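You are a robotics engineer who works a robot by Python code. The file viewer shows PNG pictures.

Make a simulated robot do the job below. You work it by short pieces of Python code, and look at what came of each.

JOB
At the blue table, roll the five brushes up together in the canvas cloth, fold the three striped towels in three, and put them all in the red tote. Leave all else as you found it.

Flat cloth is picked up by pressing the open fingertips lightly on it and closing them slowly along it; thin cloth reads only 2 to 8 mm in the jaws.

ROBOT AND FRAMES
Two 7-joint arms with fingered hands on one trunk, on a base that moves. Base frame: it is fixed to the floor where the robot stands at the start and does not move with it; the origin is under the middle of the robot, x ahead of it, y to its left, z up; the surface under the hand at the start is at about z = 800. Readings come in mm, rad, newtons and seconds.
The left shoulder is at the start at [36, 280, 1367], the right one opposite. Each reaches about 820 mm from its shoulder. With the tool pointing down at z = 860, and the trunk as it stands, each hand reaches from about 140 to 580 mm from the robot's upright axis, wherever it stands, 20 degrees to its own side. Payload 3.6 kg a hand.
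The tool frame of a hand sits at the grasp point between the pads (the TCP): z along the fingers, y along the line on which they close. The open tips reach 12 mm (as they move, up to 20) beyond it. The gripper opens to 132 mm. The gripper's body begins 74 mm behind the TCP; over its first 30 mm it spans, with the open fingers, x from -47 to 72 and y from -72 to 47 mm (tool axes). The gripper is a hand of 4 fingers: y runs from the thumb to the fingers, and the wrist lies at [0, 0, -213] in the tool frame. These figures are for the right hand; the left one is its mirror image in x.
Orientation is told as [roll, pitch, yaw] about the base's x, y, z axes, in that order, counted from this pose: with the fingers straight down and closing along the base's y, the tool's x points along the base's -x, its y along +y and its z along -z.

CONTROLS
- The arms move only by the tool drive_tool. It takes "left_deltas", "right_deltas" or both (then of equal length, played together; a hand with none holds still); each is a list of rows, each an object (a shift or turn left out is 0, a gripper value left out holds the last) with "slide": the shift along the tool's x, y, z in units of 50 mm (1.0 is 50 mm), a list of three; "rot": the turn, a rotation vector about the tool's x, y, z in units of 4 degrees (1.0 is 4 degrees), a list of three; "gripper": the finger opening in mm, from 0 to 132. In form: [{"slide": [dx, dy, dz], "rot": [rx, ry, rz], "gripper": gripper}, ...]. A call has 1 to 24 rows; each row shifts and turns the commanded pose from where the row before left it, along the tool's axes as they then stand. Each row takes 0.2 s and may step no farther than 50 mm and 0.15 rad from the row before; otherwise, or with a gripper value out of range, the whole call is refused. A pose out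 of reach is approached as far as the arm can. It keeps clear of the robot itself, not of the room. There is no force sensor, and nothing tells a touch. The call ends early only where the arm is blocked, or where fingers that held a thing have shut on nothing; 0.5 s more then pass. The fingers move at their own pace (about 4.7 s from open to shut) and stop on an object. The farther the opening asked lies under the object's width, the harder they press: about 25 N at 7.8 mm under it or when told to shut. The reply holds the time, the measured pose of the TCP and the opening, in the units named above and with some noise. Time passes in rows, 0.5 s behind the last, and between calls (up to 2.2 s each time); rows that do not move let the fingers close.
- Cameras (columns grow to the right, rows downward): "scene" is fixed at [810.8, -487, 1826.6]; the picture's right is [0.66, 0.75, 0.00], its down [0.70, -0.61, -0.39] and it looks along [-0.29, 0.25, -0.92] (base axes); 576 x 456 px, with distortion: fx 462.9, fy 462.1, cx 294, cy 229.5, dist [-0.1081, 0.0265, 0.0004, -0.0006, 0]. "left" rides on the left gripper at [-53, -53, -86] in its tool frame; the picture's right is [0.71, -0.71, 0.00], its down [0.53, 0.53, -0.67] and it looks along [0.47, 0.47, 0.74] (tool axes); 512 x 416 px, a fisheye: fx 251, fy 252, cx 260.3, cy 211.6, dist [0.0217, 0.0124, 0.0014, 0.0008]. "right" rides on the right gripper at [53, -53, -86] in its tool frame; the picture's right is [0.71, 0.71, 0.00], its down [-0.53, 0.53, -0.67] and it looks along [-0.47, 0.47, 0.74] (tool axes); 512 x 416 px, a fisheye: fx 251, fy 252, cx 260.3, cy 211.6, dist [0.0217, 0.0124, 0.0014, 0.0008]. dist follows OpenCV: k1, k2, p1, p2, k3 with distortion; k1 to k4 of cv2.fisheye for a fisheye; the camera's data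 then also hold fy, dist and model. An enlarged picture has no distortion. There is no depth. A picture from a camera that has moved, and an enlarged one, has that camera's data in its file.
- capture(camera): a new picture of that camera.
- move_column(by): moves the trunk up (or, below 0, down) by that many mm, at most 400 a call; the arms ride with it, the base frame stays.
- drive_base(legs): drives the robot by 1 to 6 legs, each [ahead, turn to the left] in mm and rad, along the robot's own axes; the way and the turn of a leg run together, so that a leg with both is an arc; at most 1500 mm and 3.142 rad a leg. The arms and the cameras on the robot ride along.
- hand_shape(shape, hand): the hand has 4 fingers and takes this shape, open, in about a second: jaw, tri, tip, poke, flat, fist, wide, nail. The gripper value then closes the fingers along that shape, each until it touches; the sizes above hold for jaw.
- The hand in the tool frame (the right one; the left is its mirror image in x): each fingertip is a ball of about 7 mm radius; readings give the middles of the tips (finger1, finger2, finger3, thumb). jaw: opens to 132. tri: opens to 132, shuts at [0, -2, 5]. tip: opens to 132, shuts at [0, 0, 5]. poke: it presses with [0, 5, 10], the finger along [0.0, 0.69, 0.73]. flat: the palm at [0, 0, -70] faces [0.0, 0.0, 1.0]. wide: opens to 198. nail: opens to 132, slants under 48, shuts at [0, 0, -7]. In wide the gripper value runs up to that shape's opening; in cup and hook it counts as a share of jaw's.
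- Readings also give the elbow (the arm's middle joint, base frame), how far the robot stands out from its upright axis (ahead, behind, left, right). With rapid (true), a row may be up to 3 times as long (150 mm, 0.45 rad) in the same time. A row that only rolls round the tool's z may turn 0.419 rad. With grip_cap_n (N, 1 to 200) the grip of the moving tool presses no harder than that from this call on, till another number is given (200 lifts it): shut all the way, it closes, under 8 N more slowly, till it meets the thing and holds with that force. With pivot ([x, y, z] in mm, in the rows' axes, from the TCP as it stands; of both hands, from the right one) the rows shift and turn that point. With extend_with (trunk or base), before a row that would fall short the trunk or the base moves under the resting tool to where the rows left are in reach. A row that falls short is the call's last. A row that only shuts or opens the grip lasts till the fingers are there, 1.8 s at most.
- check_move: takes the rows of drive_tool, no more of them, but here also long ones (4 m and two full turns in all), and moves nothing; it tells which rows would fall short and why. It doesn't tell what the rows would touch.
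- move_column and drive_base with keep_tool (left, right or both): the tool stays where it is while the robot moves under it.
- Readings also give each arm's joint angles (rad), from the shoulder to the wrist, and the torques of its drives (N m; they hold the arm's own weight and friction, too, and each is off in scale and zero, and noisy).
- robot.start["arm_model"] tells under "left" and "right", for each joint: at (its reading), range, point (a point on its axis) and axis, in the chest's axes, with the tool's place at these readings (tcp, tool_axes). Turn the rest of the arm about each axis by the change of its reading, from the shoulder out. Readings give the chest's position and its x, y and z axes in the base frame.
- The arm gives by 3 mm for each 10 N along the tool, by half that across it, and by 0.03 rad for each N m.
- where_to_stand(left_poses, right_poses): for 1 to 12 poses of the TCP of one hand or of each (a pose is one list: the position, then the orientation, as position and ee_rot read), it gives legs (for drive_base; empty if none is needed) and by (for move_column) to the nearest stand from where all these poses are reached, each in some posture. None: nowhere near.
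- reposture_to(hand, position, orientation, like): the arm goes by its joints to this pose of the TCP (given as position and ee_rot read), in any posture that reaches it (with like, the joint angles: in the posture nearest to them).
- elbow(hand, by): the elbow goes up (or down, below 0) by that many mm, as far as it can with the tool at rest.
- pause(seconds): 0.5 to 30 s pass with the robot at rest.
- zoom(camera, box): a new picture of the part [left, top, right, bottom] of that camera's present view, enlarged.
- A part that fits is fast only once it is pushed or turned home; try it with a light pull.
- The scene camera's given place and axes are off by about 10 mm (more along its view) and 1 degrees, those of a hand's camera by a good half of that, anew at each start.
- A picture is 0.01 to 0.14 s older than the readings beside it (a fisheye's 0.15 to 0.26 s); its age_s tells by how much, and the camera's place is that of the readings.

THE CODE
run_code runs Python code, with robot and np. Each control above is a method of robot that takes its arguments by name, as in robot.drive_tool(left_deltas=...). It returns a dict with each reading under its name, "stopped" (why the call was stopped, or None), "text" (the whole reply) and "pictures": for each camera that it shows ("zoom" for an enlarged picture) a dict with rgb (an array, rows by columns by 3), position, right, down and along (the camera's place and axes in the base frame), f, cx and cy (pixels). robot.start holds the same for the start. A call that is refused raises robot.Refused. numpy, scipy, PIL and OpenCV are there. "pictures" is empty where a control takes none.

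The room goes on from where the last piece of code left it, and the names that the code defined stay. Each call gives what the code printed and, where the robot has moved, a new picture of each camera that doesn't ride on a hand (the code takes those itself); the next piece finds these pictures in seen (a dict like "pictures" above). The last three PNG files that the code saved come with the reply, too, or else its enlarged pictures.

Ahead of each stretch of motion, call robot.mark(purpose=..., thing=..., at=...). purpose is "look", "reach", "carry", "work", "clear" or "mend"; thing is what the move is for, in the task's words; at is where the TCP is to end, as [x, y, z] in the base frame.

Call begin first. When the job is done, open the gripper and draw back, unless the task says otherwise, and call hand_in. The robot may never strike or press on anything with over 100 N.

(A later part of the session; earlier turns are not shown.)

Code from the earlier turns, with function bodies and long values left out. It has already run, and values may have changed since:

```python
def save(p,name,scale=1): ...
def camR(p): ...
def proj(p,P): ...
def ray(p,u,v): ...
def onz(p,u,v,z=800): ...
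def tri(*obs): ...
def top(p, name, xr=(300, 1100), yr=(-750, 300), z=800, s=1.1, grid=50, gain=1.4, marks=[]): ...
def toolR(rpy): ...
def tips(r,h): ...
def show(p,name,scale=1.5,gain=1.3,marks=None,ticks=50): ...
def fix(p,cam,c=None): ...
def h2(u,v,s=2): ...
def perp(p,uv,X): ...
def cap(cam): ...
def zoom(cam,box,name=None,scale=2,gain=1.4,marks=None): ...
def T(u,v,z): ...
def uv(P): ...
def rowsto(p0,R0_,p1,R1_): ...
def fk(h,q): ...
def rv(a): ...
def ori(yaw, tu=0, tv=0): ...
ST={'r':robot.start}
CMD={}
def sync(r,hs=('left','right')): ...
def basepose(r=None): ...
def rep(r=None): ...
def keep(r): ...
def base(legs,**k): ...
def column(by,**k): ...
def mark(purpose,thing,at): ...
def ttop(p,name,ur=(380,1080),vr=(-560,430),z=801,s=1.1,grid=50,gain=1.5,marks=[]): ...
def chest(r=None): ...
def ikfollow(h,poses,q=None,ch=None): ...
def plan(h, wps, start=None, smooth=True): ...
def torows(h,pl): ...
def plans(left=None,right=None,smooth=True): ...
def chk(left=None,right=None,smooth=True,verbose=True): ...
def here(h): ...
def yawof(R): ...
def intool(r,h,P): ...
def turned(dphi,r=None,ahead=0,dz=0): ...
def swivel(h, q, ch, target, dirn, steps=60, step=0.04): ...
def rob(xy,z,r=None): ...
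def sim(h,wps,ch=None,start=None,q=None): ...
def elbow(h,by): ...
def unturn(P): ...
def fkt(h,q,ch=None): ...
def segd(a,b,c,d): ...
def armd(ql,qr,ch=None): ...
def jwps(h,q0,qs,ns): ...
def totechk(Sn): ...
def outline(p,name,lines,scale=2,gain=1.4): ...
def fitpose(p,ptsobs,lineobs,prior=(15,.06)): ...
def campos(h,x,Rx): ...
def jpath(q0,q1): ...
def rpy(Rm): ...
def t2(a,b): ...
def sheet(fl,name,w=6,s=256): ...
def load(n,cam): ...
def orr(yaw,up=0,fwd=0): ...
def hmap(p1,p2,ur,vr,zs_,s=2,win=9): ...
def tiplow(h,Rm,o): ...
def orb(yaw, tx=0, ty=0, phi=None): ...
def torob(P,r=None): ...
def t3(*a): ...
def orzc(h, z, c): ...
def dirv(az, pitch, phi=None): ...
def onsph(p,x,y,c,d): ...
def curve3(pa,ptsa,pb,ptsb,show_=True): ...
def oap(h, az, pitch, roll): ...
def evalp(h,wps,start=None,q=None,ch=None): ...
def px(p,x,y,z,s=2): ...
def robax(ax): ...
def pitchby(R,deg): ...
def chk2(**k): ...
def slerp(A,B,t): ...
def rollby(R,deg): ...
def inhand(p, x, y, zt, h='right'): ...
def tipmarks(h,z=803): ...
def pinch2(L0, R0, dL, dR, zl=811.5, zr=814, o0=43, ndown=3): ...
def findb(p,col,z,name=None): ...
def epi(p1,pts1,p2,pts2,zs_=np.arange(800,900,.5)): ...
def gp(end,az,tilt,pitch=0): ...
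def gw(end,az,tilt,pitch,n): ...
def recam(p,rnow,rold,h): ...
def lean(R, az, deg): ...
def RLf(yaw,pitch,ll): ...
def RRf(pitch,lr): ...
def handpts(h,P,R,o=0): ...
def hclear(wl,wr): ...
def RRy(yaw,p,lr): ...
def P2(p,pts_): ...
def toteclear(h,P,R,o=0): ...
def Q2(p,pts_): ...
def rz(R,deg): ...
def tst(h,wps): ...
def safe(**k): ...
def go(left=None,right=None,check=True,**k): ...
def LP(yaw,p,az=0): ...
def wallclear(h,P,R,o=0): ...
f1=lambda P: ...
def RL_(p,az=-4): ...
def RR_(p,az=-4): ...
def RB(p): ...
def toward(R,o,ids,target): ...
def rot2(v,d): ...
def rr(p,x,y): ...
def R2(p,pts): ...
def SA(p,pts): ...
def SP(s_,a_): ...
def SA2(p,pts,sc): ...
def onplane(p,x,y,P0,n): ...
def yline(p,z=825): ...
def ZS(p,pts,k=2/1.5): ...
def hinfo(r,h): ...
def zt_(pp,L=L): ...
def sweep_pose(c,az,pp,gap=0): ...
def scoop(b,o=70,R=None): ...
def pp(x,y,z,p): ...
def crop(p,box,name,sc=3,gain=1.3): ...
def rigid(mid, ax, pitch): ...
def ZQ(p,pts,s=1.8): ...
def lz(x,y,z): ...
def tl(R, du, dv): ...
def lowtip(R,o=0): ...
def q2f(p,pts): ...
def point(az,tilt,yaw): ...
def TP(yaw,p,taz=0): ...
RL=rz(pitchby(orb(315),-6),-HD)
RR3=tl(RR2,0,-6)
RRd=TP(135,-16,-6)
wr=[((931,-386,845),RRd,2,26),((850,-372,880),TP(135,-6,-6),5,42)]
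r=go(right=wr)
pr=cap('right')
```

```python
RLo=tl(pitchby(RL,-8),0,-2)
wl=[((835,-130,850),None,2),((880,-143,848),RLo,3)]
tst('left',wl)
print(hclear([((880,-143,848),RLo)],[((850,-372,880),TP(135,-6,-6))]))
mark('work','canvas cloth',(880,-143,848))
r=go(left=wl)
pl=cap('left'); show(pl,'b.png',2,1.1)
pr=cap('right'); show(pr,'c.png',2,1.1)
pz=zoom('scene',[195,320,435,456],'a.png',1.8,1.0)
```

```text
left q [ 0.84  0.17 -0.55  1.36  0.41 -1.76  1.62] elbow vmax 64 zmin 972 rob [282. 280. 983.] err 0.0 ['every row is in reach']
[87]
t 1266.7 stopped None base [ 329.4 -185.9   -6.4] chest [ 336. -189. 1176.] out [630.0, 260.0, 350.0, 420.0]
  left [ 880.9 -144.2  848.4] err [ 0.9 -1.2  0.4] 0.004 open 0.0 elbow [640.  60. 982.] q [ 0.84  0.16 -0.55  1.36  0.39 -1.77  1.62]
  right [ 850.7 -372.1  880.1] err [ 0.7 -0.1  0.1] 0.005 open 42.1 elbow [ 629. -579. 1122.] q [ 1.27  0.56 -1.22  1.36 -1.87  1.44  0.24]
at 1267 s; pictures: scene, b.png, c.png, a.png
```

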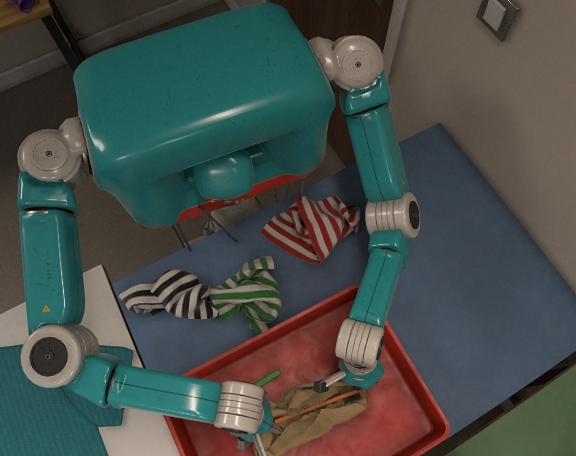

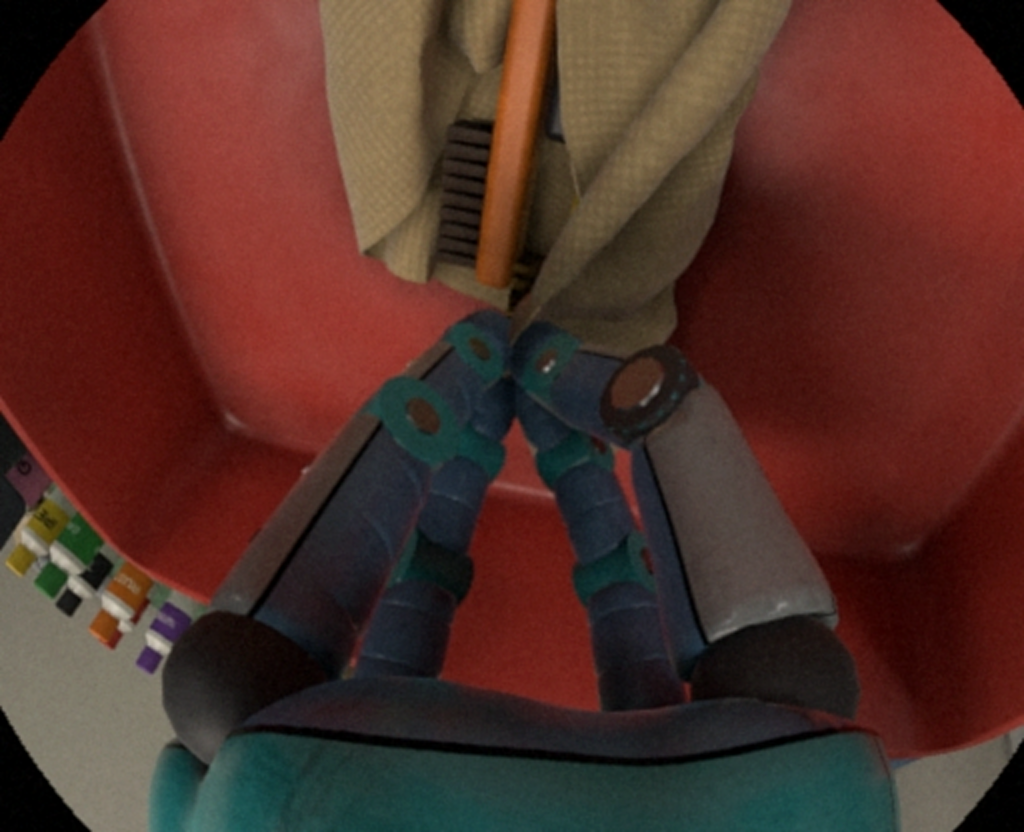

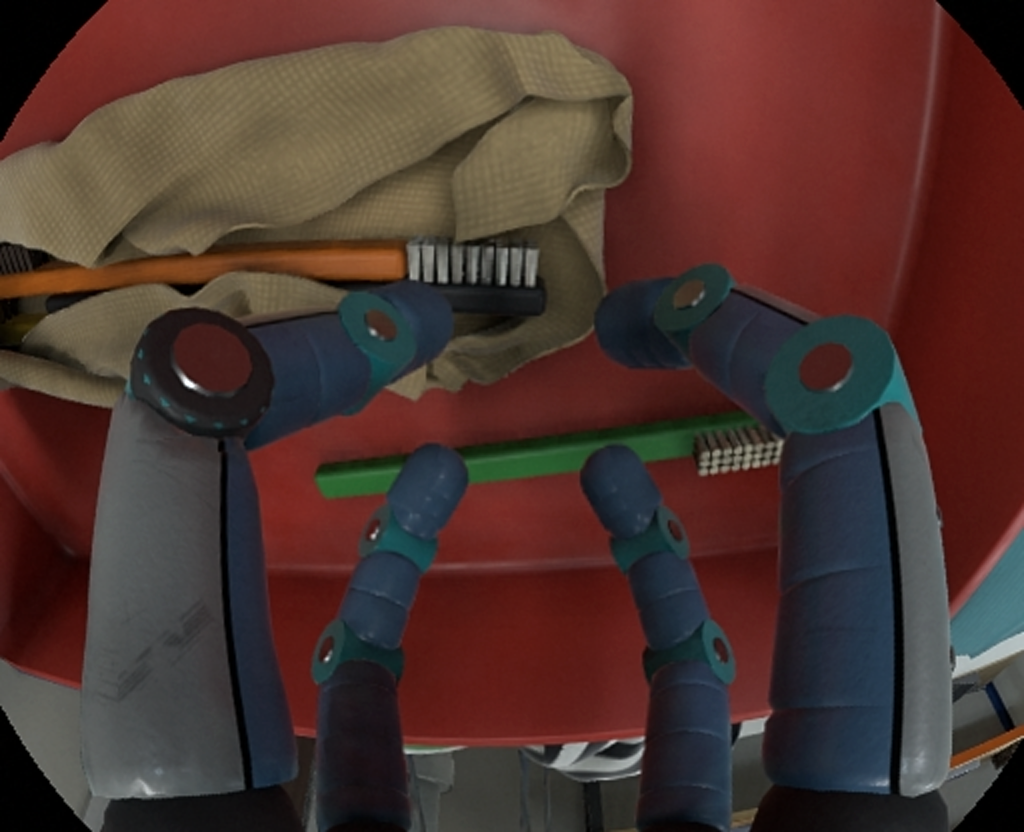

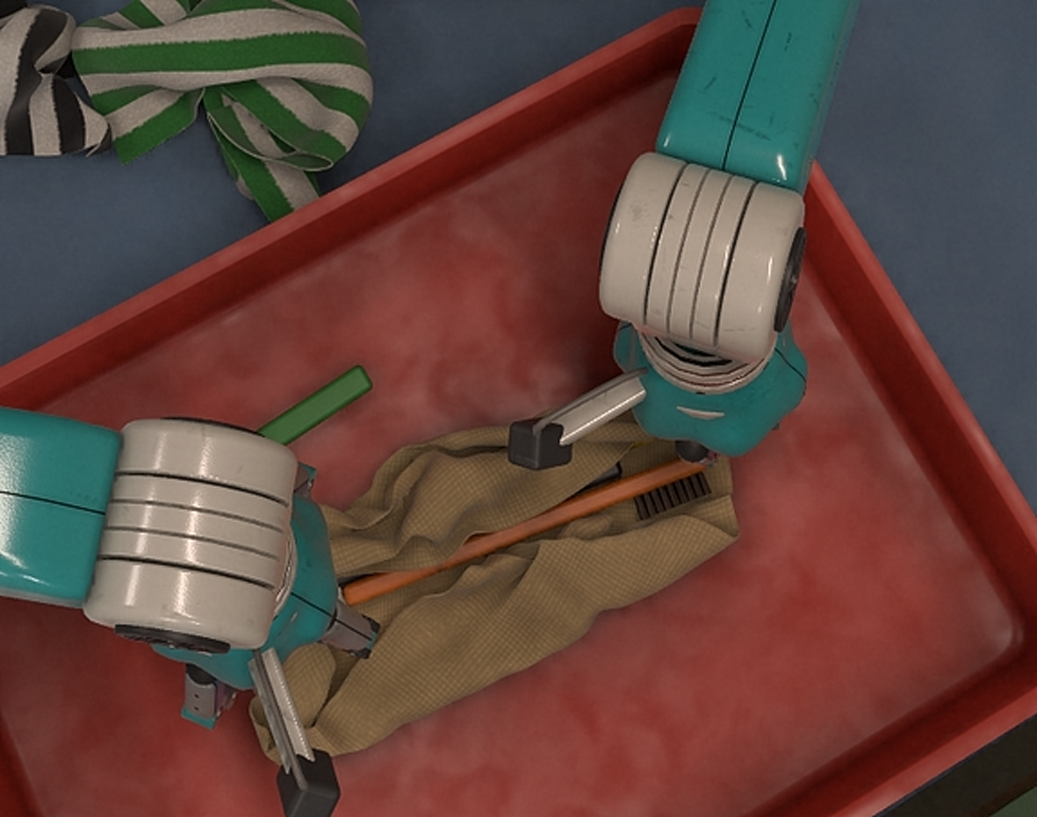

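```python
mark('work','canvas cloth',(887,-143,838))
r=go(left=[((887,-143,838),RLo,2)])
mark('clear','canvas cloth',(880,-135,890))
r=go(left=[(None,None,1,30)],grip_cap_n=12)
r=go(left=[((893,-140,855),RLo,2,34),((890,-135,895),RLo,2,34)])
pl=cap('left'); show(pl,'b.png',2,1.1)
pr=cap('right'); show(pr,'c.png',2,1.1)
pz=zoom('scene',[195,320,435,456],'a.png',1.8,1.0)
```

```text
t 1267.4 stopped None base [ 329.4 -185.9   -6.4] chest [ 336. -189. 1176.] out [630.0, 260.0, 350.0, 420.0]
  left [ 887.5 -144.5  838.7] err [ 0.5 -1.5  0.7] 0.003 open 0.0 elbow [641.  57. 984.] q [ 0.84  0.16 -0.55  1.31  0.39 -1.73  1.61]
  right [ 850.7 -372.2  880.1] err [ 0.7 -0.2  0.1] 0.005 open 42.1 elbow [ 629. -579. 1122.] q [ 1.27  0.56 -1.22  1.36 -1.87  1.44  0.24]
t 1268.7 stopped None base [ 329.4 -185.9   -6.4] chest [ 336. -189. 1176.] out [630.0, 260.0, 350.0, 420.0]
  left [ 887.6 -144.3  838.8] err [ 0.6 -1.3  0.8] 0.004 open 28.8 elbow [641.  57. 983.] q [ 0.84  0.16 -0.55  1.31  0.39 -1.73  1.61]
  right [ 850.7 -372.1  880.1] err [ 0.7 -0.1  0.1] 0.005 open 42.1 elbow [ 629. -579. 1122.] q [ 1.27  0.56 -1.22  1.36 -1.87  1.44  0.24]
t 1270.2 stopped None base [ 329.4 -185.9   -6.4] chest [ 336. -189. 1177.] out [630.0, 260.0, 360.0, 420.0]
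  left [ 891.  -135.8  895.5] err [ 1.  -0.8  0.5] 0.004 open 33.7 elbow [ 657.   63. 1004.] q [ 0.91  0.2  -0.51  1.4   0.45 -1.86  1.62]
  right [ 850.7 -372.2  880. ] err [ 0.7 -0.2 -0. ] 0.005 open 42.1 elbow [ 629. -579. 1122.] q [ 1.27  0.56 -1.22  1.36 -1.87  1.44  0.24]
at 1270 s; pictures: scene, b.png, c.png, a.png
```

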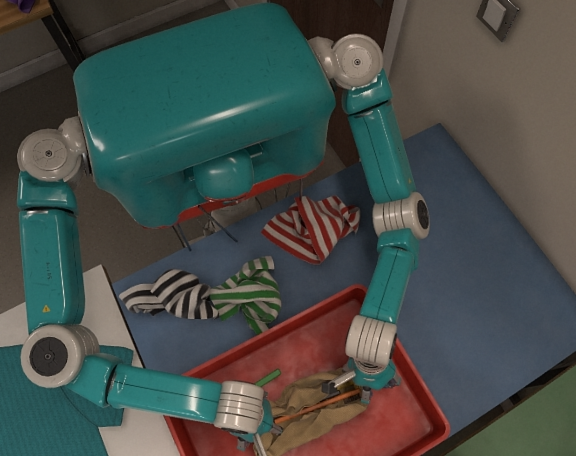

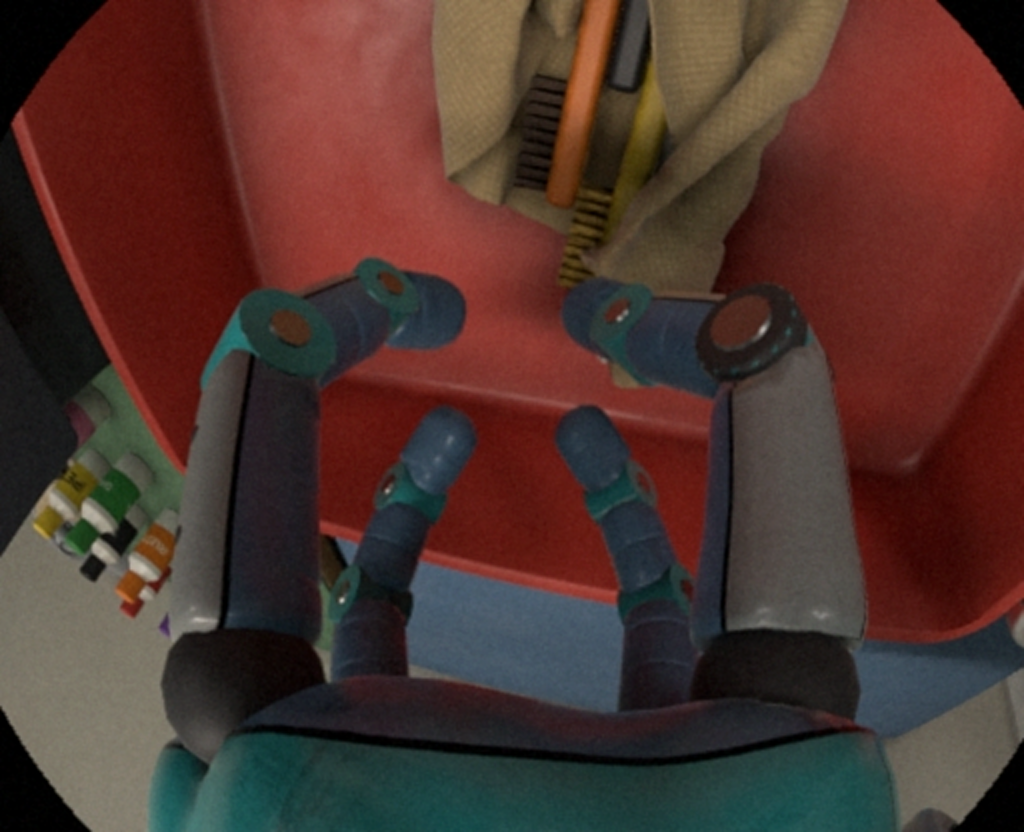

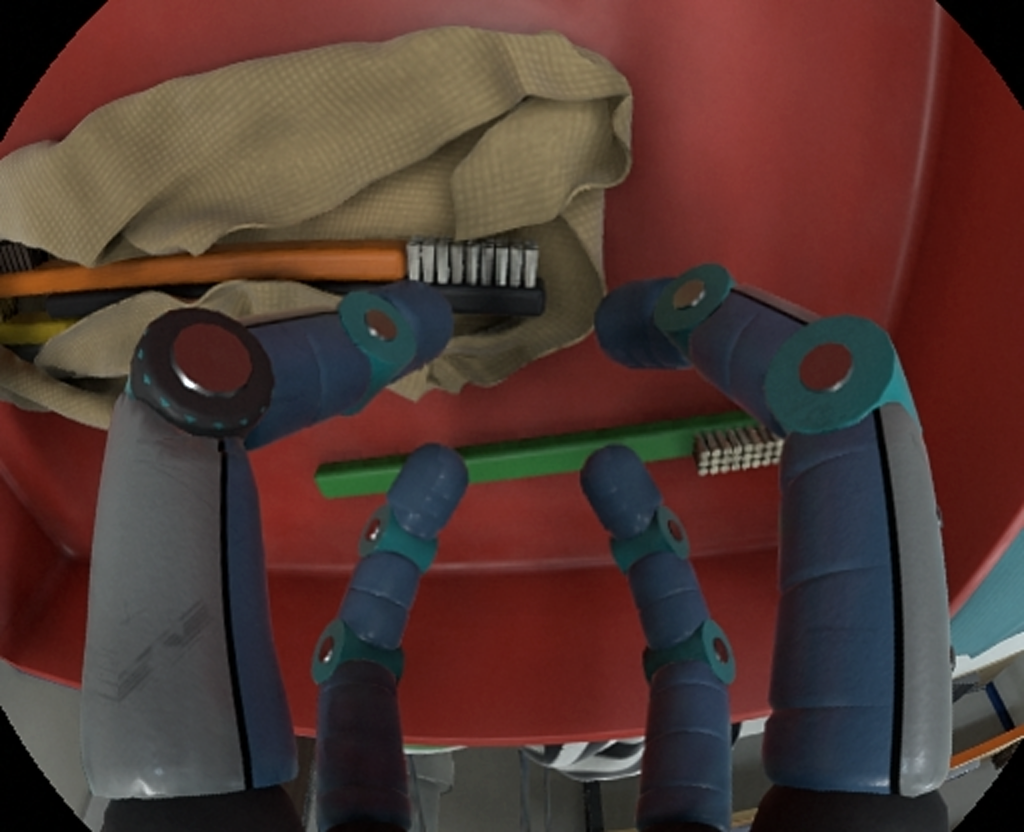

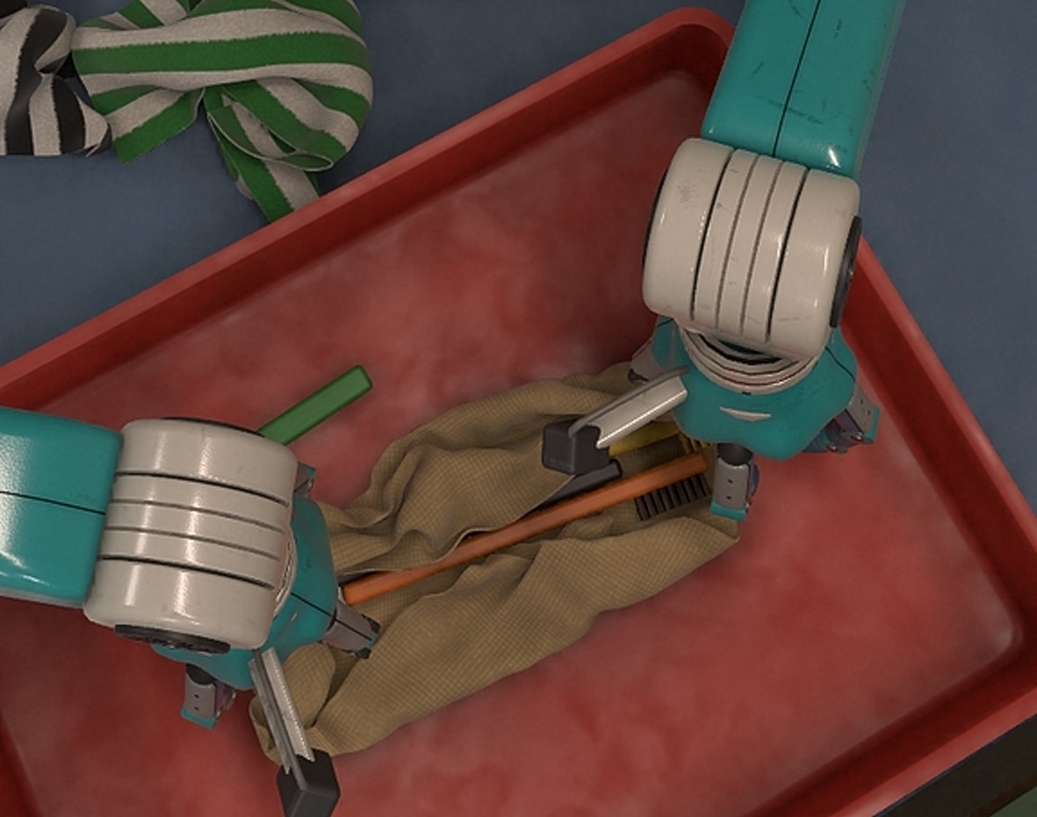

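```python
RLf_=TP(315,-20,-6)
wl=[((940,-165,895),RLf_,4,40)]
tst('left',wl)
mark('reach','canvas cloth',(940,-165,895))
r=go(left=wl)
pl=cap('left'); show(pl,'b.png',2,1.2)
pz=zoom('scene',[285,335,405,456],'a.png',1.8,1.2)
```

```text
left q [ 1.    0.16 -0.53  1.17  0.44 -1.63  1.49] elbow vmax 59 zmin 1009 rob [ 312.  264. 1027.] err 0.0 ['every row is in reach']
t 1271.5 stopped None base [ 329.4 -185.9   -6.4] chest [ 336. -189. 1177.] out [640.0, 260.0, 350.0, 420.0]
  left [ 940.7 -166.3  895.1] err [ 0.7 -1.3  0.1] 0.003 open 39.1 elbow [ 669.   40. 1028.] q [ 1.01  0.16 -0.52  1.17  0.43 -1.63  1.49]
  right [ 850.7 -372.1  880.1] err [ 0.7 -0.1  0.1] 0.006 open 42.1 elbow [ 629. -579. 1122.] q [ 1.27  0.56 -1.22  1.36 -1.87  1.44  0.24]
at 1271 s; pictures: scene, b.png, a.png
```

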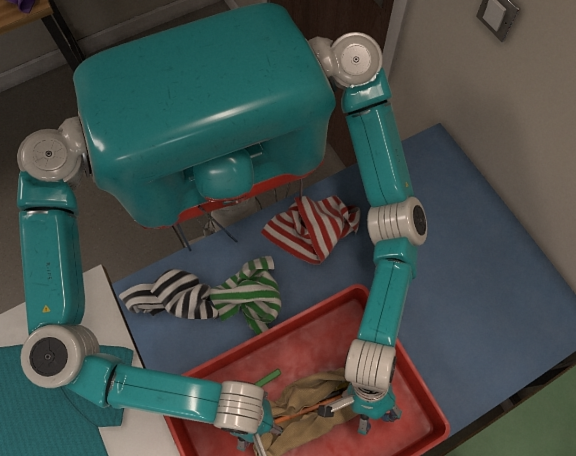

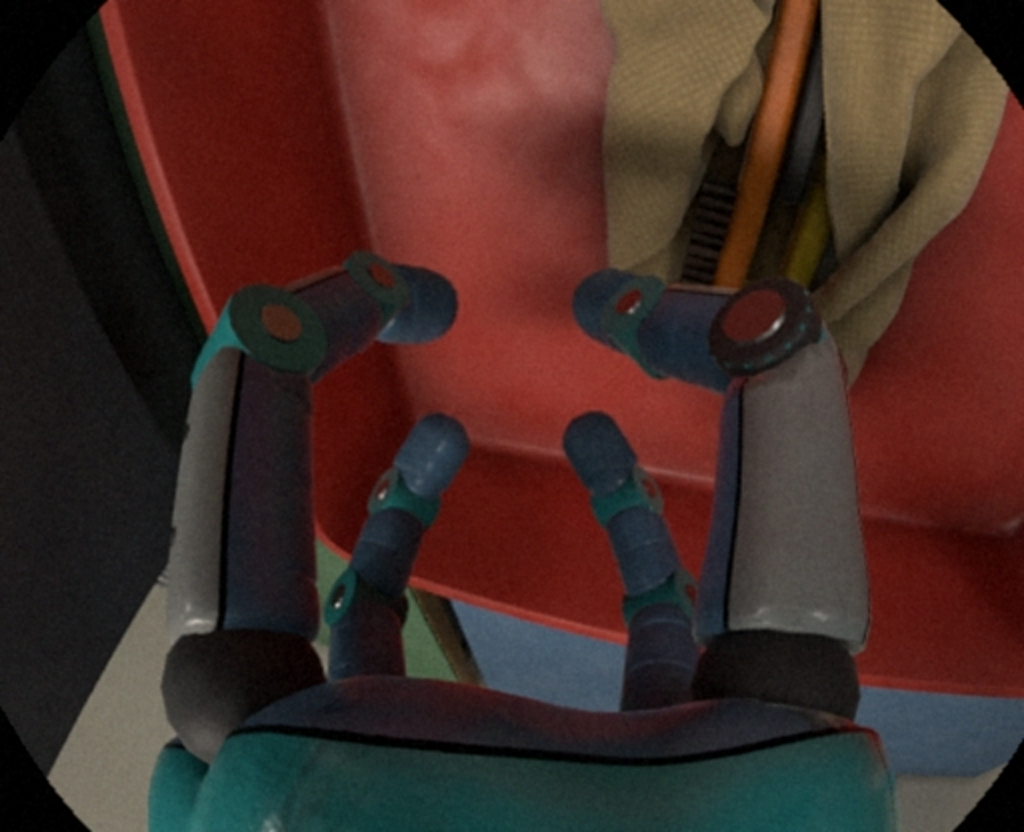

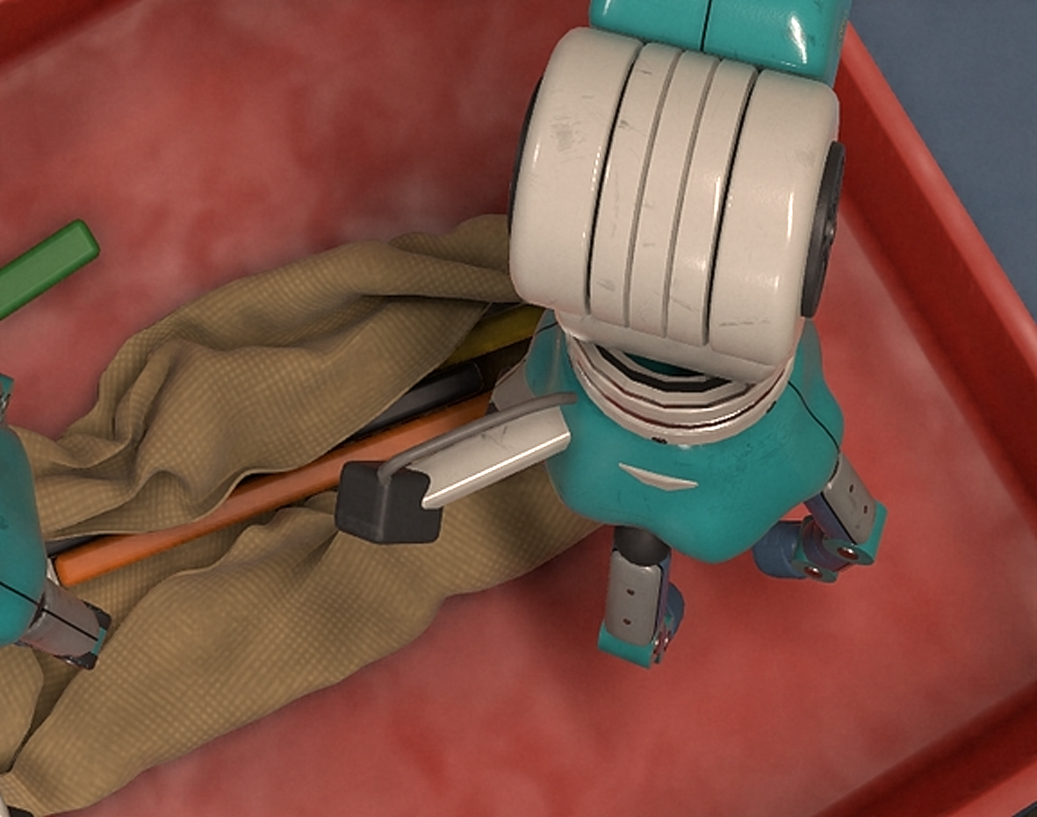

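```python
p1=zoom('right',[0,20,190,175],'a.png',1.8,1.3)
p2=zoom('right',[150,10,330,160],'b.png',1.8,1.3)
p3=zoom('left',[280,0,460,150],'c.png',1.8,1.4)
```

```text
at 1271 s; pictures: a.png, b.png, c.png
```

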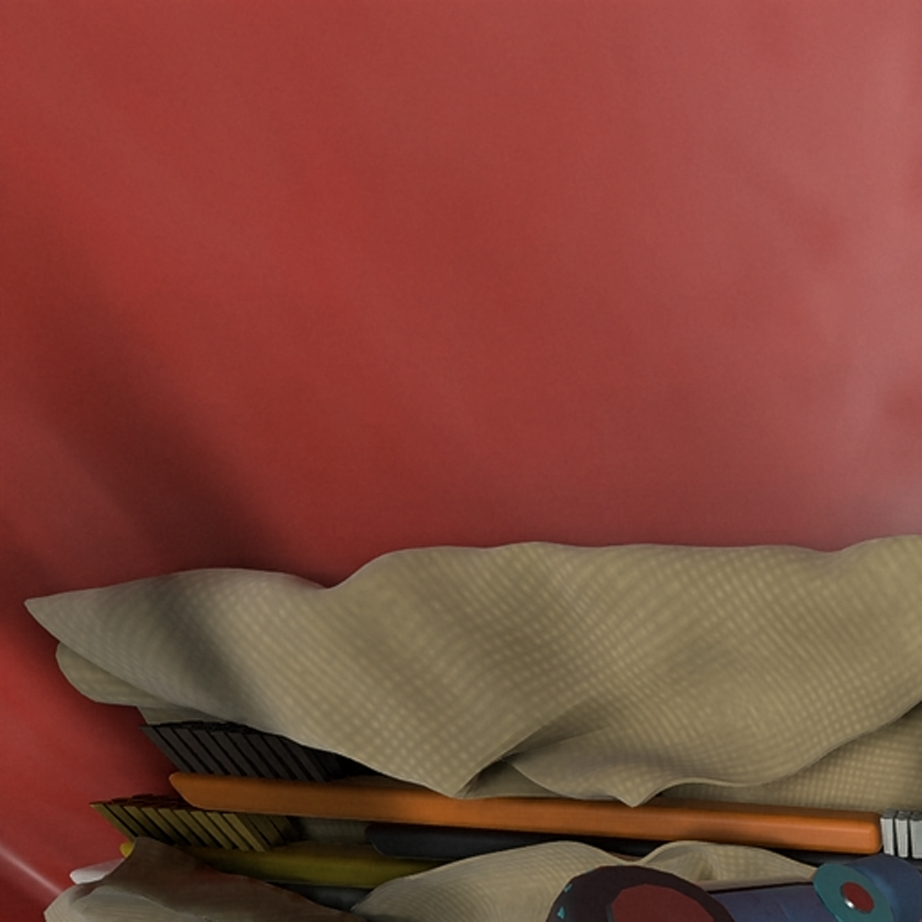

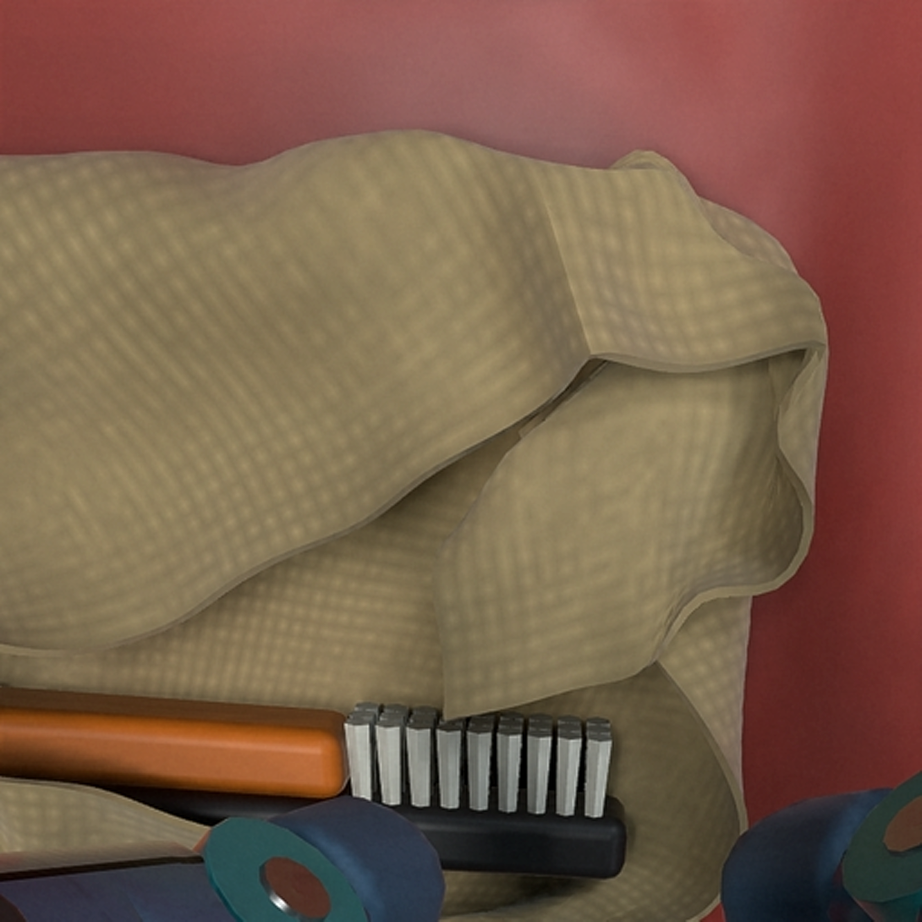

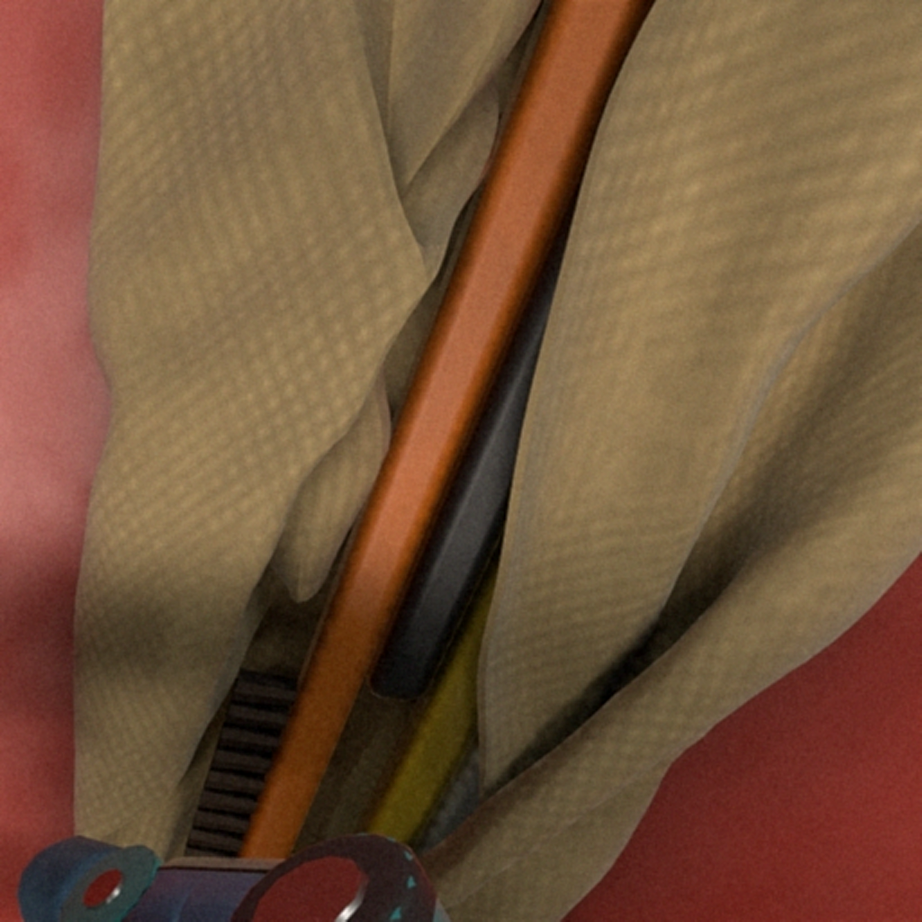

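```python
k_=2/1.8
print('kink1');t3((p1,460*k_,795*k_),(p3,428*k_,275*k_))
print('kink1 scene');t3((p1,460*k_,795*k_),(pz,310*k_,497*k_))
print('valley');t3((p1,510*k_,762*k_),(p3,402*k_,192*k_))
print('kink2');t3((p1,635*k_,805*k_),(pz,232*k_,545*k_))
print('fold left');t3((p1,25*k_,602*k_),(pz,612*k_,520*k_))
for z_ in (815,825):
    print(z_,ZQ(p1,[(460,795,z_),(510,762,z_),(635,805,z_),(750,785,z_),(25,602,z_),(330,588,z_),(530,545,z_),(800,550,z_)]))
    print(z_,ZQ(p2,[(0,650,z_),(370,520,z_),(590,355,z_),(820,345,z_),(800,560,z_),(650,665,z_),(445,715,z_),(640,152,z_),(420,130,z_)]))
pz=zoom('scene',[270,385,350,456],'a.png',1.8,1.4)
```

```text
kink1
uv [ 891. -242.  835.] rob [565.   7. 835.] [0.1, 0.1]
kink1 scene
uv [ 890. -261.  852.] rob [566. -12. 852.] [3.4, 3.4]
valley
uv [ 896. -251.  825.] rob [570.  -1. 825.] [0.5, 0.5]
kink2
uv [ 887. -290.  842.] rob [566. -41. 842.] [0.4, 0.4]
fold left
uv [ 937. -180.  832.] rob [603.  73. 832.] [2.3, 2.3]
815 [(889, -221), (896, -241), (882, -270), (884, -305), (938, -153), (934, -226), (936, -276), (930, -336)]
815 [(885, -296), (896, -349), (910, -379), (908, -405), (886, -404), (875, -384), (871, -355), (927, -385), (930, -362)]
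825 [(890, -232), (896, -251), (883, -277), (885, -310), (936, -169), (932, -236), (934, -283), (929, -338)]
825 [(887, -301), (896, -351), (910, -378), (908, -403), (888, -402), (877, -383), (874, -356), (925, -385), (929, -363)]
at 1271 s; pictures: a.png
```

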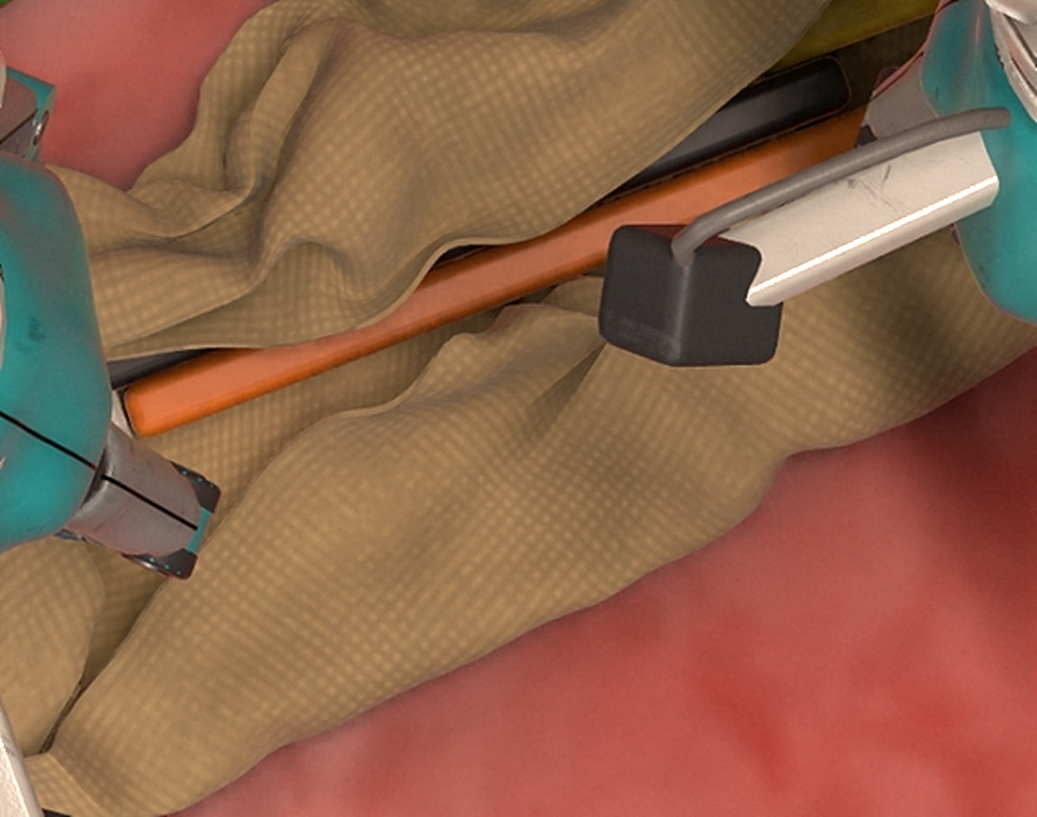

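```python
RLa=TP(315,-24,-30)
RLb=TP(315,-24,-18)
wl=[((918,-235,865),RLa,4,12),((913,-252,840),RLa,2,12)]
wr=[((792,-443,872),RR3,6,36)]
tst('left',wl+[((913,-252,820.5),RLa,2),((952,-182,820.5),RLb,6)])
tst('left',wl+[((913,-252,820.5),RLa,2)])
tst('right',wr)
print(hclear([((913,-252,820),RLa)],[((792,-443,872),RR3)]))
print(lowtip(RLa,12))
```

```text
left q [ 0.94  0.13 -0.6   1.02  0.44 -1.31  1.28] elbow vmax 39 zmin 1005 rob [ 299.  260. 1006.] err 0.0 ['every row is in reach']
left q [ 0.95  0.04 -0.66  1.02  0.47 -1.3   1.18] elbow vmax 35 zmin 1006 rob [ 294.  229. 1006.] err 0.0 ['every row is in reach']
right q [ 1.16  0.81 -1.2   1.59 -1.76  1.44  0.02] elbow vmax -592 zmin 1120 rob [ 309. -435. 1121.] err 0.0 ['every row is in reach']
[71]
[[ -0.915  11.143  -8.307]
 [ 13.63    2.745  -0.829]
 [  4.438 -13.177  -0.829]
 [-10.108  -4.779  -8.307]]
at 1271 s; pictures: scene
```

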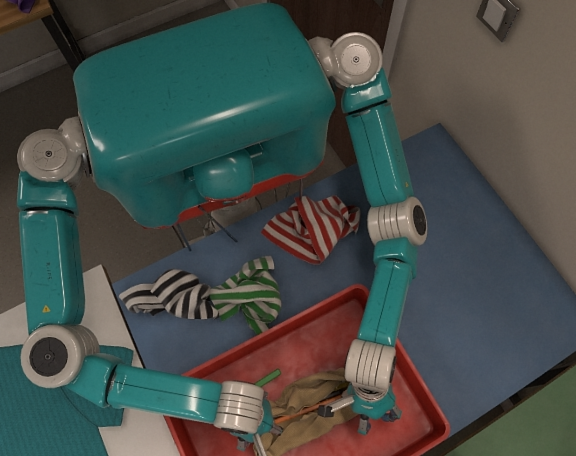

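```python
mark('reach','canvas cloth',(913,-252,823))
r=go(left=[((920,-232,868),RLa,4,12),((914,-252,842),RLa,2,12)],right=[((792,-443,872),RR3,6,36)])
pl=cap('left'); show(pl,'b.png',2,1.2)
r=go(left=[((914,-252,822.5),RLa,3,12)])
print(r['left_fingertips'])
pl=cap('left'); show(pl,'c.png',2,1.2)
pz=zoom('scene',[195,320,435,456],'a.png',1.8,1.0)
```

```text
t 1273.1 stopped None base [ 329.4 -185.9   -6.4] chest [ 336. -189. 1177.] out [620.0, 260.0, 350.0, 500.0]
  left [ 914.1 -253.3  842.2] err [ 0.1 -1.3  0.2] 0.006 open 11.9 elbow [ 651.   10. 1010.] q [ 0.97  0.04 -0.64  1.07  0.47 -1.36  1.19]
  right [ 792.3 -442.4  872. ] err [0.3 0.6 0. ] 0.004 open 35.5 elbow [ 587. -653. 1119.] q [ 1.14  0.81 -1.18  1.6  -1.77  1.45  0.02]
t 1273.9 stopped None base [ 329.4 -185.9   -6.4] chest [ 336. -189. 1177.] out [620.0, 260.0, 350.0, 500.0]
  left [ 914.7 -253.6  823.3] err [ 0.7 -1.6  0.8] 0.006 open 11.9 elbow [ 647.    7. 1006.] q [ 0.96  0.03 -0.64  1.02  0.45 -1.31  1.18]
  right [ 792.7 -443.1  872.4] err [ 0.7 -0.1  0.4] 0.004 open 35.5 elbow [ 587. -653. 1119.] q [ 1.15  0.81 -1.18  1.6  -1.77  1.45  0.02]
[[-11.6, 0.2, 5.3], [-0.2, 13.4, 5.4], [13.0, 0.1, 5.0], [0.2, -12.8, 5.5]]
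at 1274 s; pictures: scene, b.png, c.png, a.png
```

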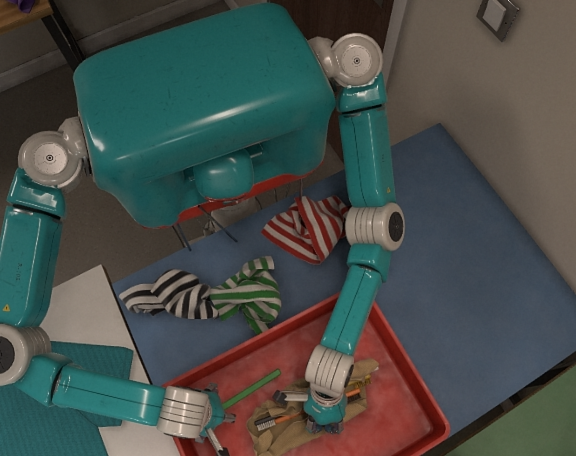

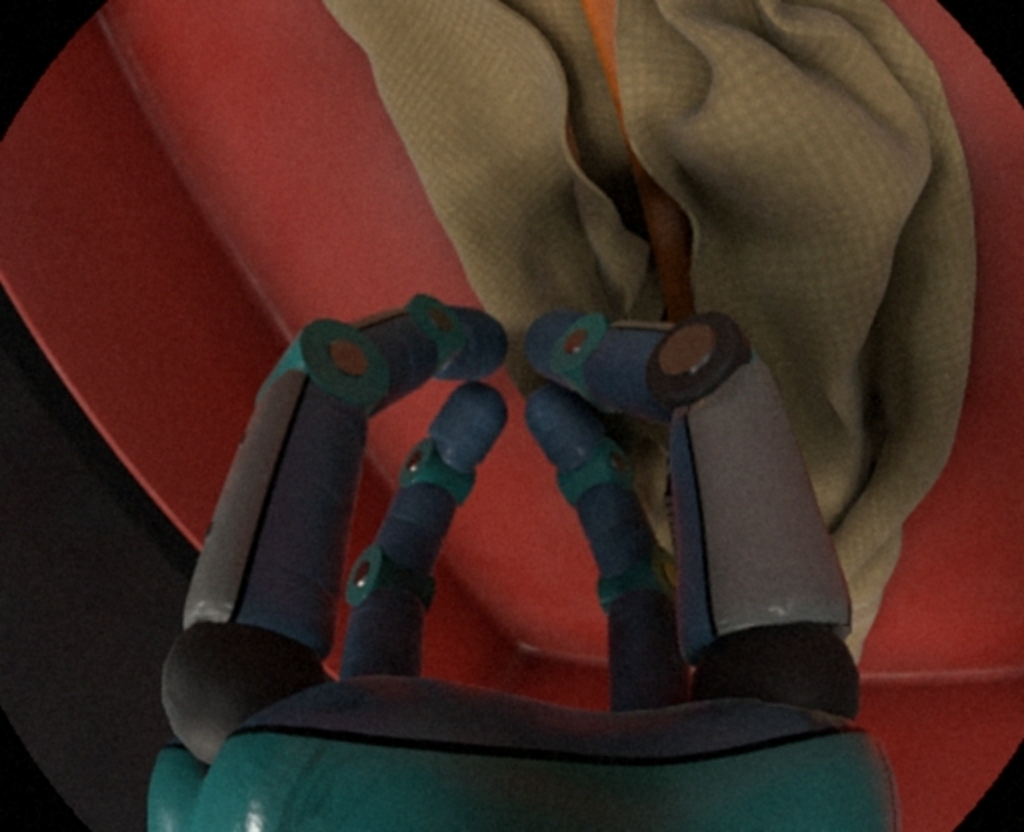

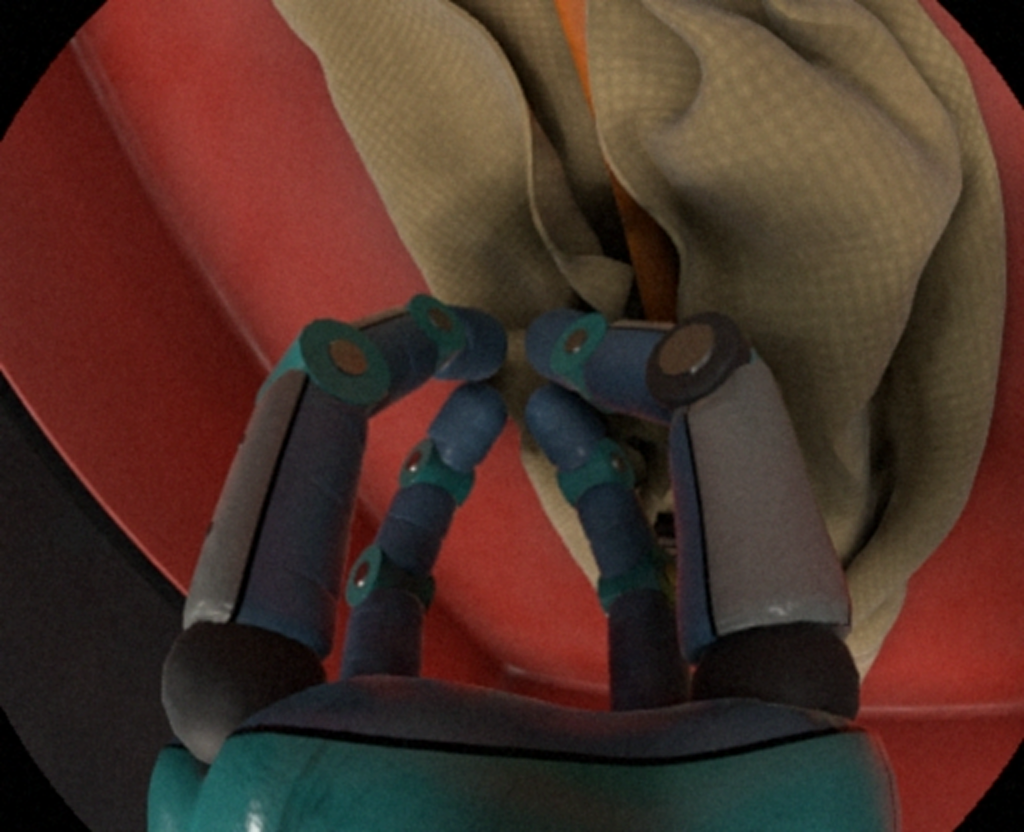

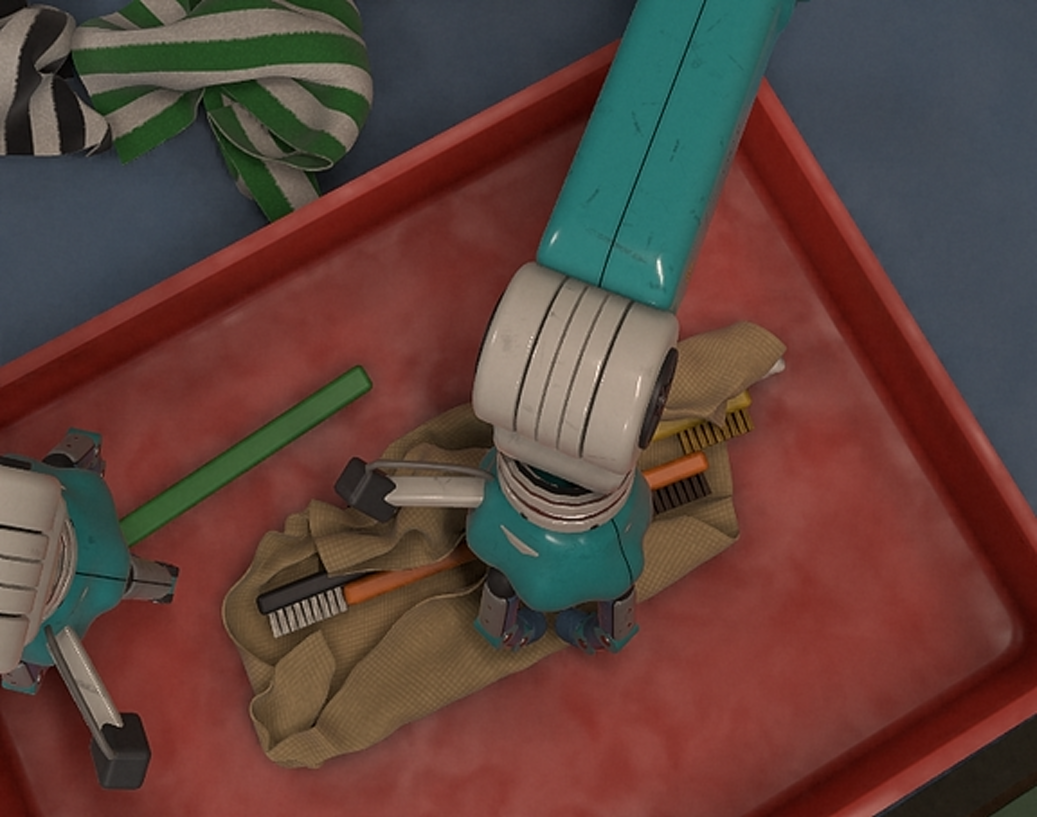

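```python
RLm=TP(315,-24,-24)
mark('work','canvas cloth',(934,-214,820.5))
r=go(left=[((914,-252,820.5),RLa,1),((934,-214,820.5),RLm,4)])
print(r['left_fingertips'])
pl=cap('left'); show(pl,'c.png',2,1.2)
pz=zoom('scene',[195,320,435,456],'a.png',1.8,1.0)
```

```text
t 1275.3 stopped None base [ 329.4 -185.9   -6.4] chest [ 336. -189. 1177.] out [640.0, 260.0, 350.0, 500.0]
  left [ 934.7 -214.5  821.1] err [ 0.7 -0.5  0.6] 0.003 open 11.9 elbow [ 652.   28. 1006.] q [ 0.94  0.1  -0.64  1.04  0.46 -1.31  1.24]
  right [ 792.6 -442.8  872.3] err [0.6 0.2 0.3] 0.004 open 35.5 elbow [ 587. -653. 1119.] q [ 1.15  0.81 -1.18  1.6  -1.77  1.45  0.02]
[[-11.6, 0.2, 5.3], [-0.2, 13.4, 5.4], [13.0, 0.1, 5.0], [0.2, -12.8, 5.5]]
at 1276 s; pictures: scene, c.png, a.png
```

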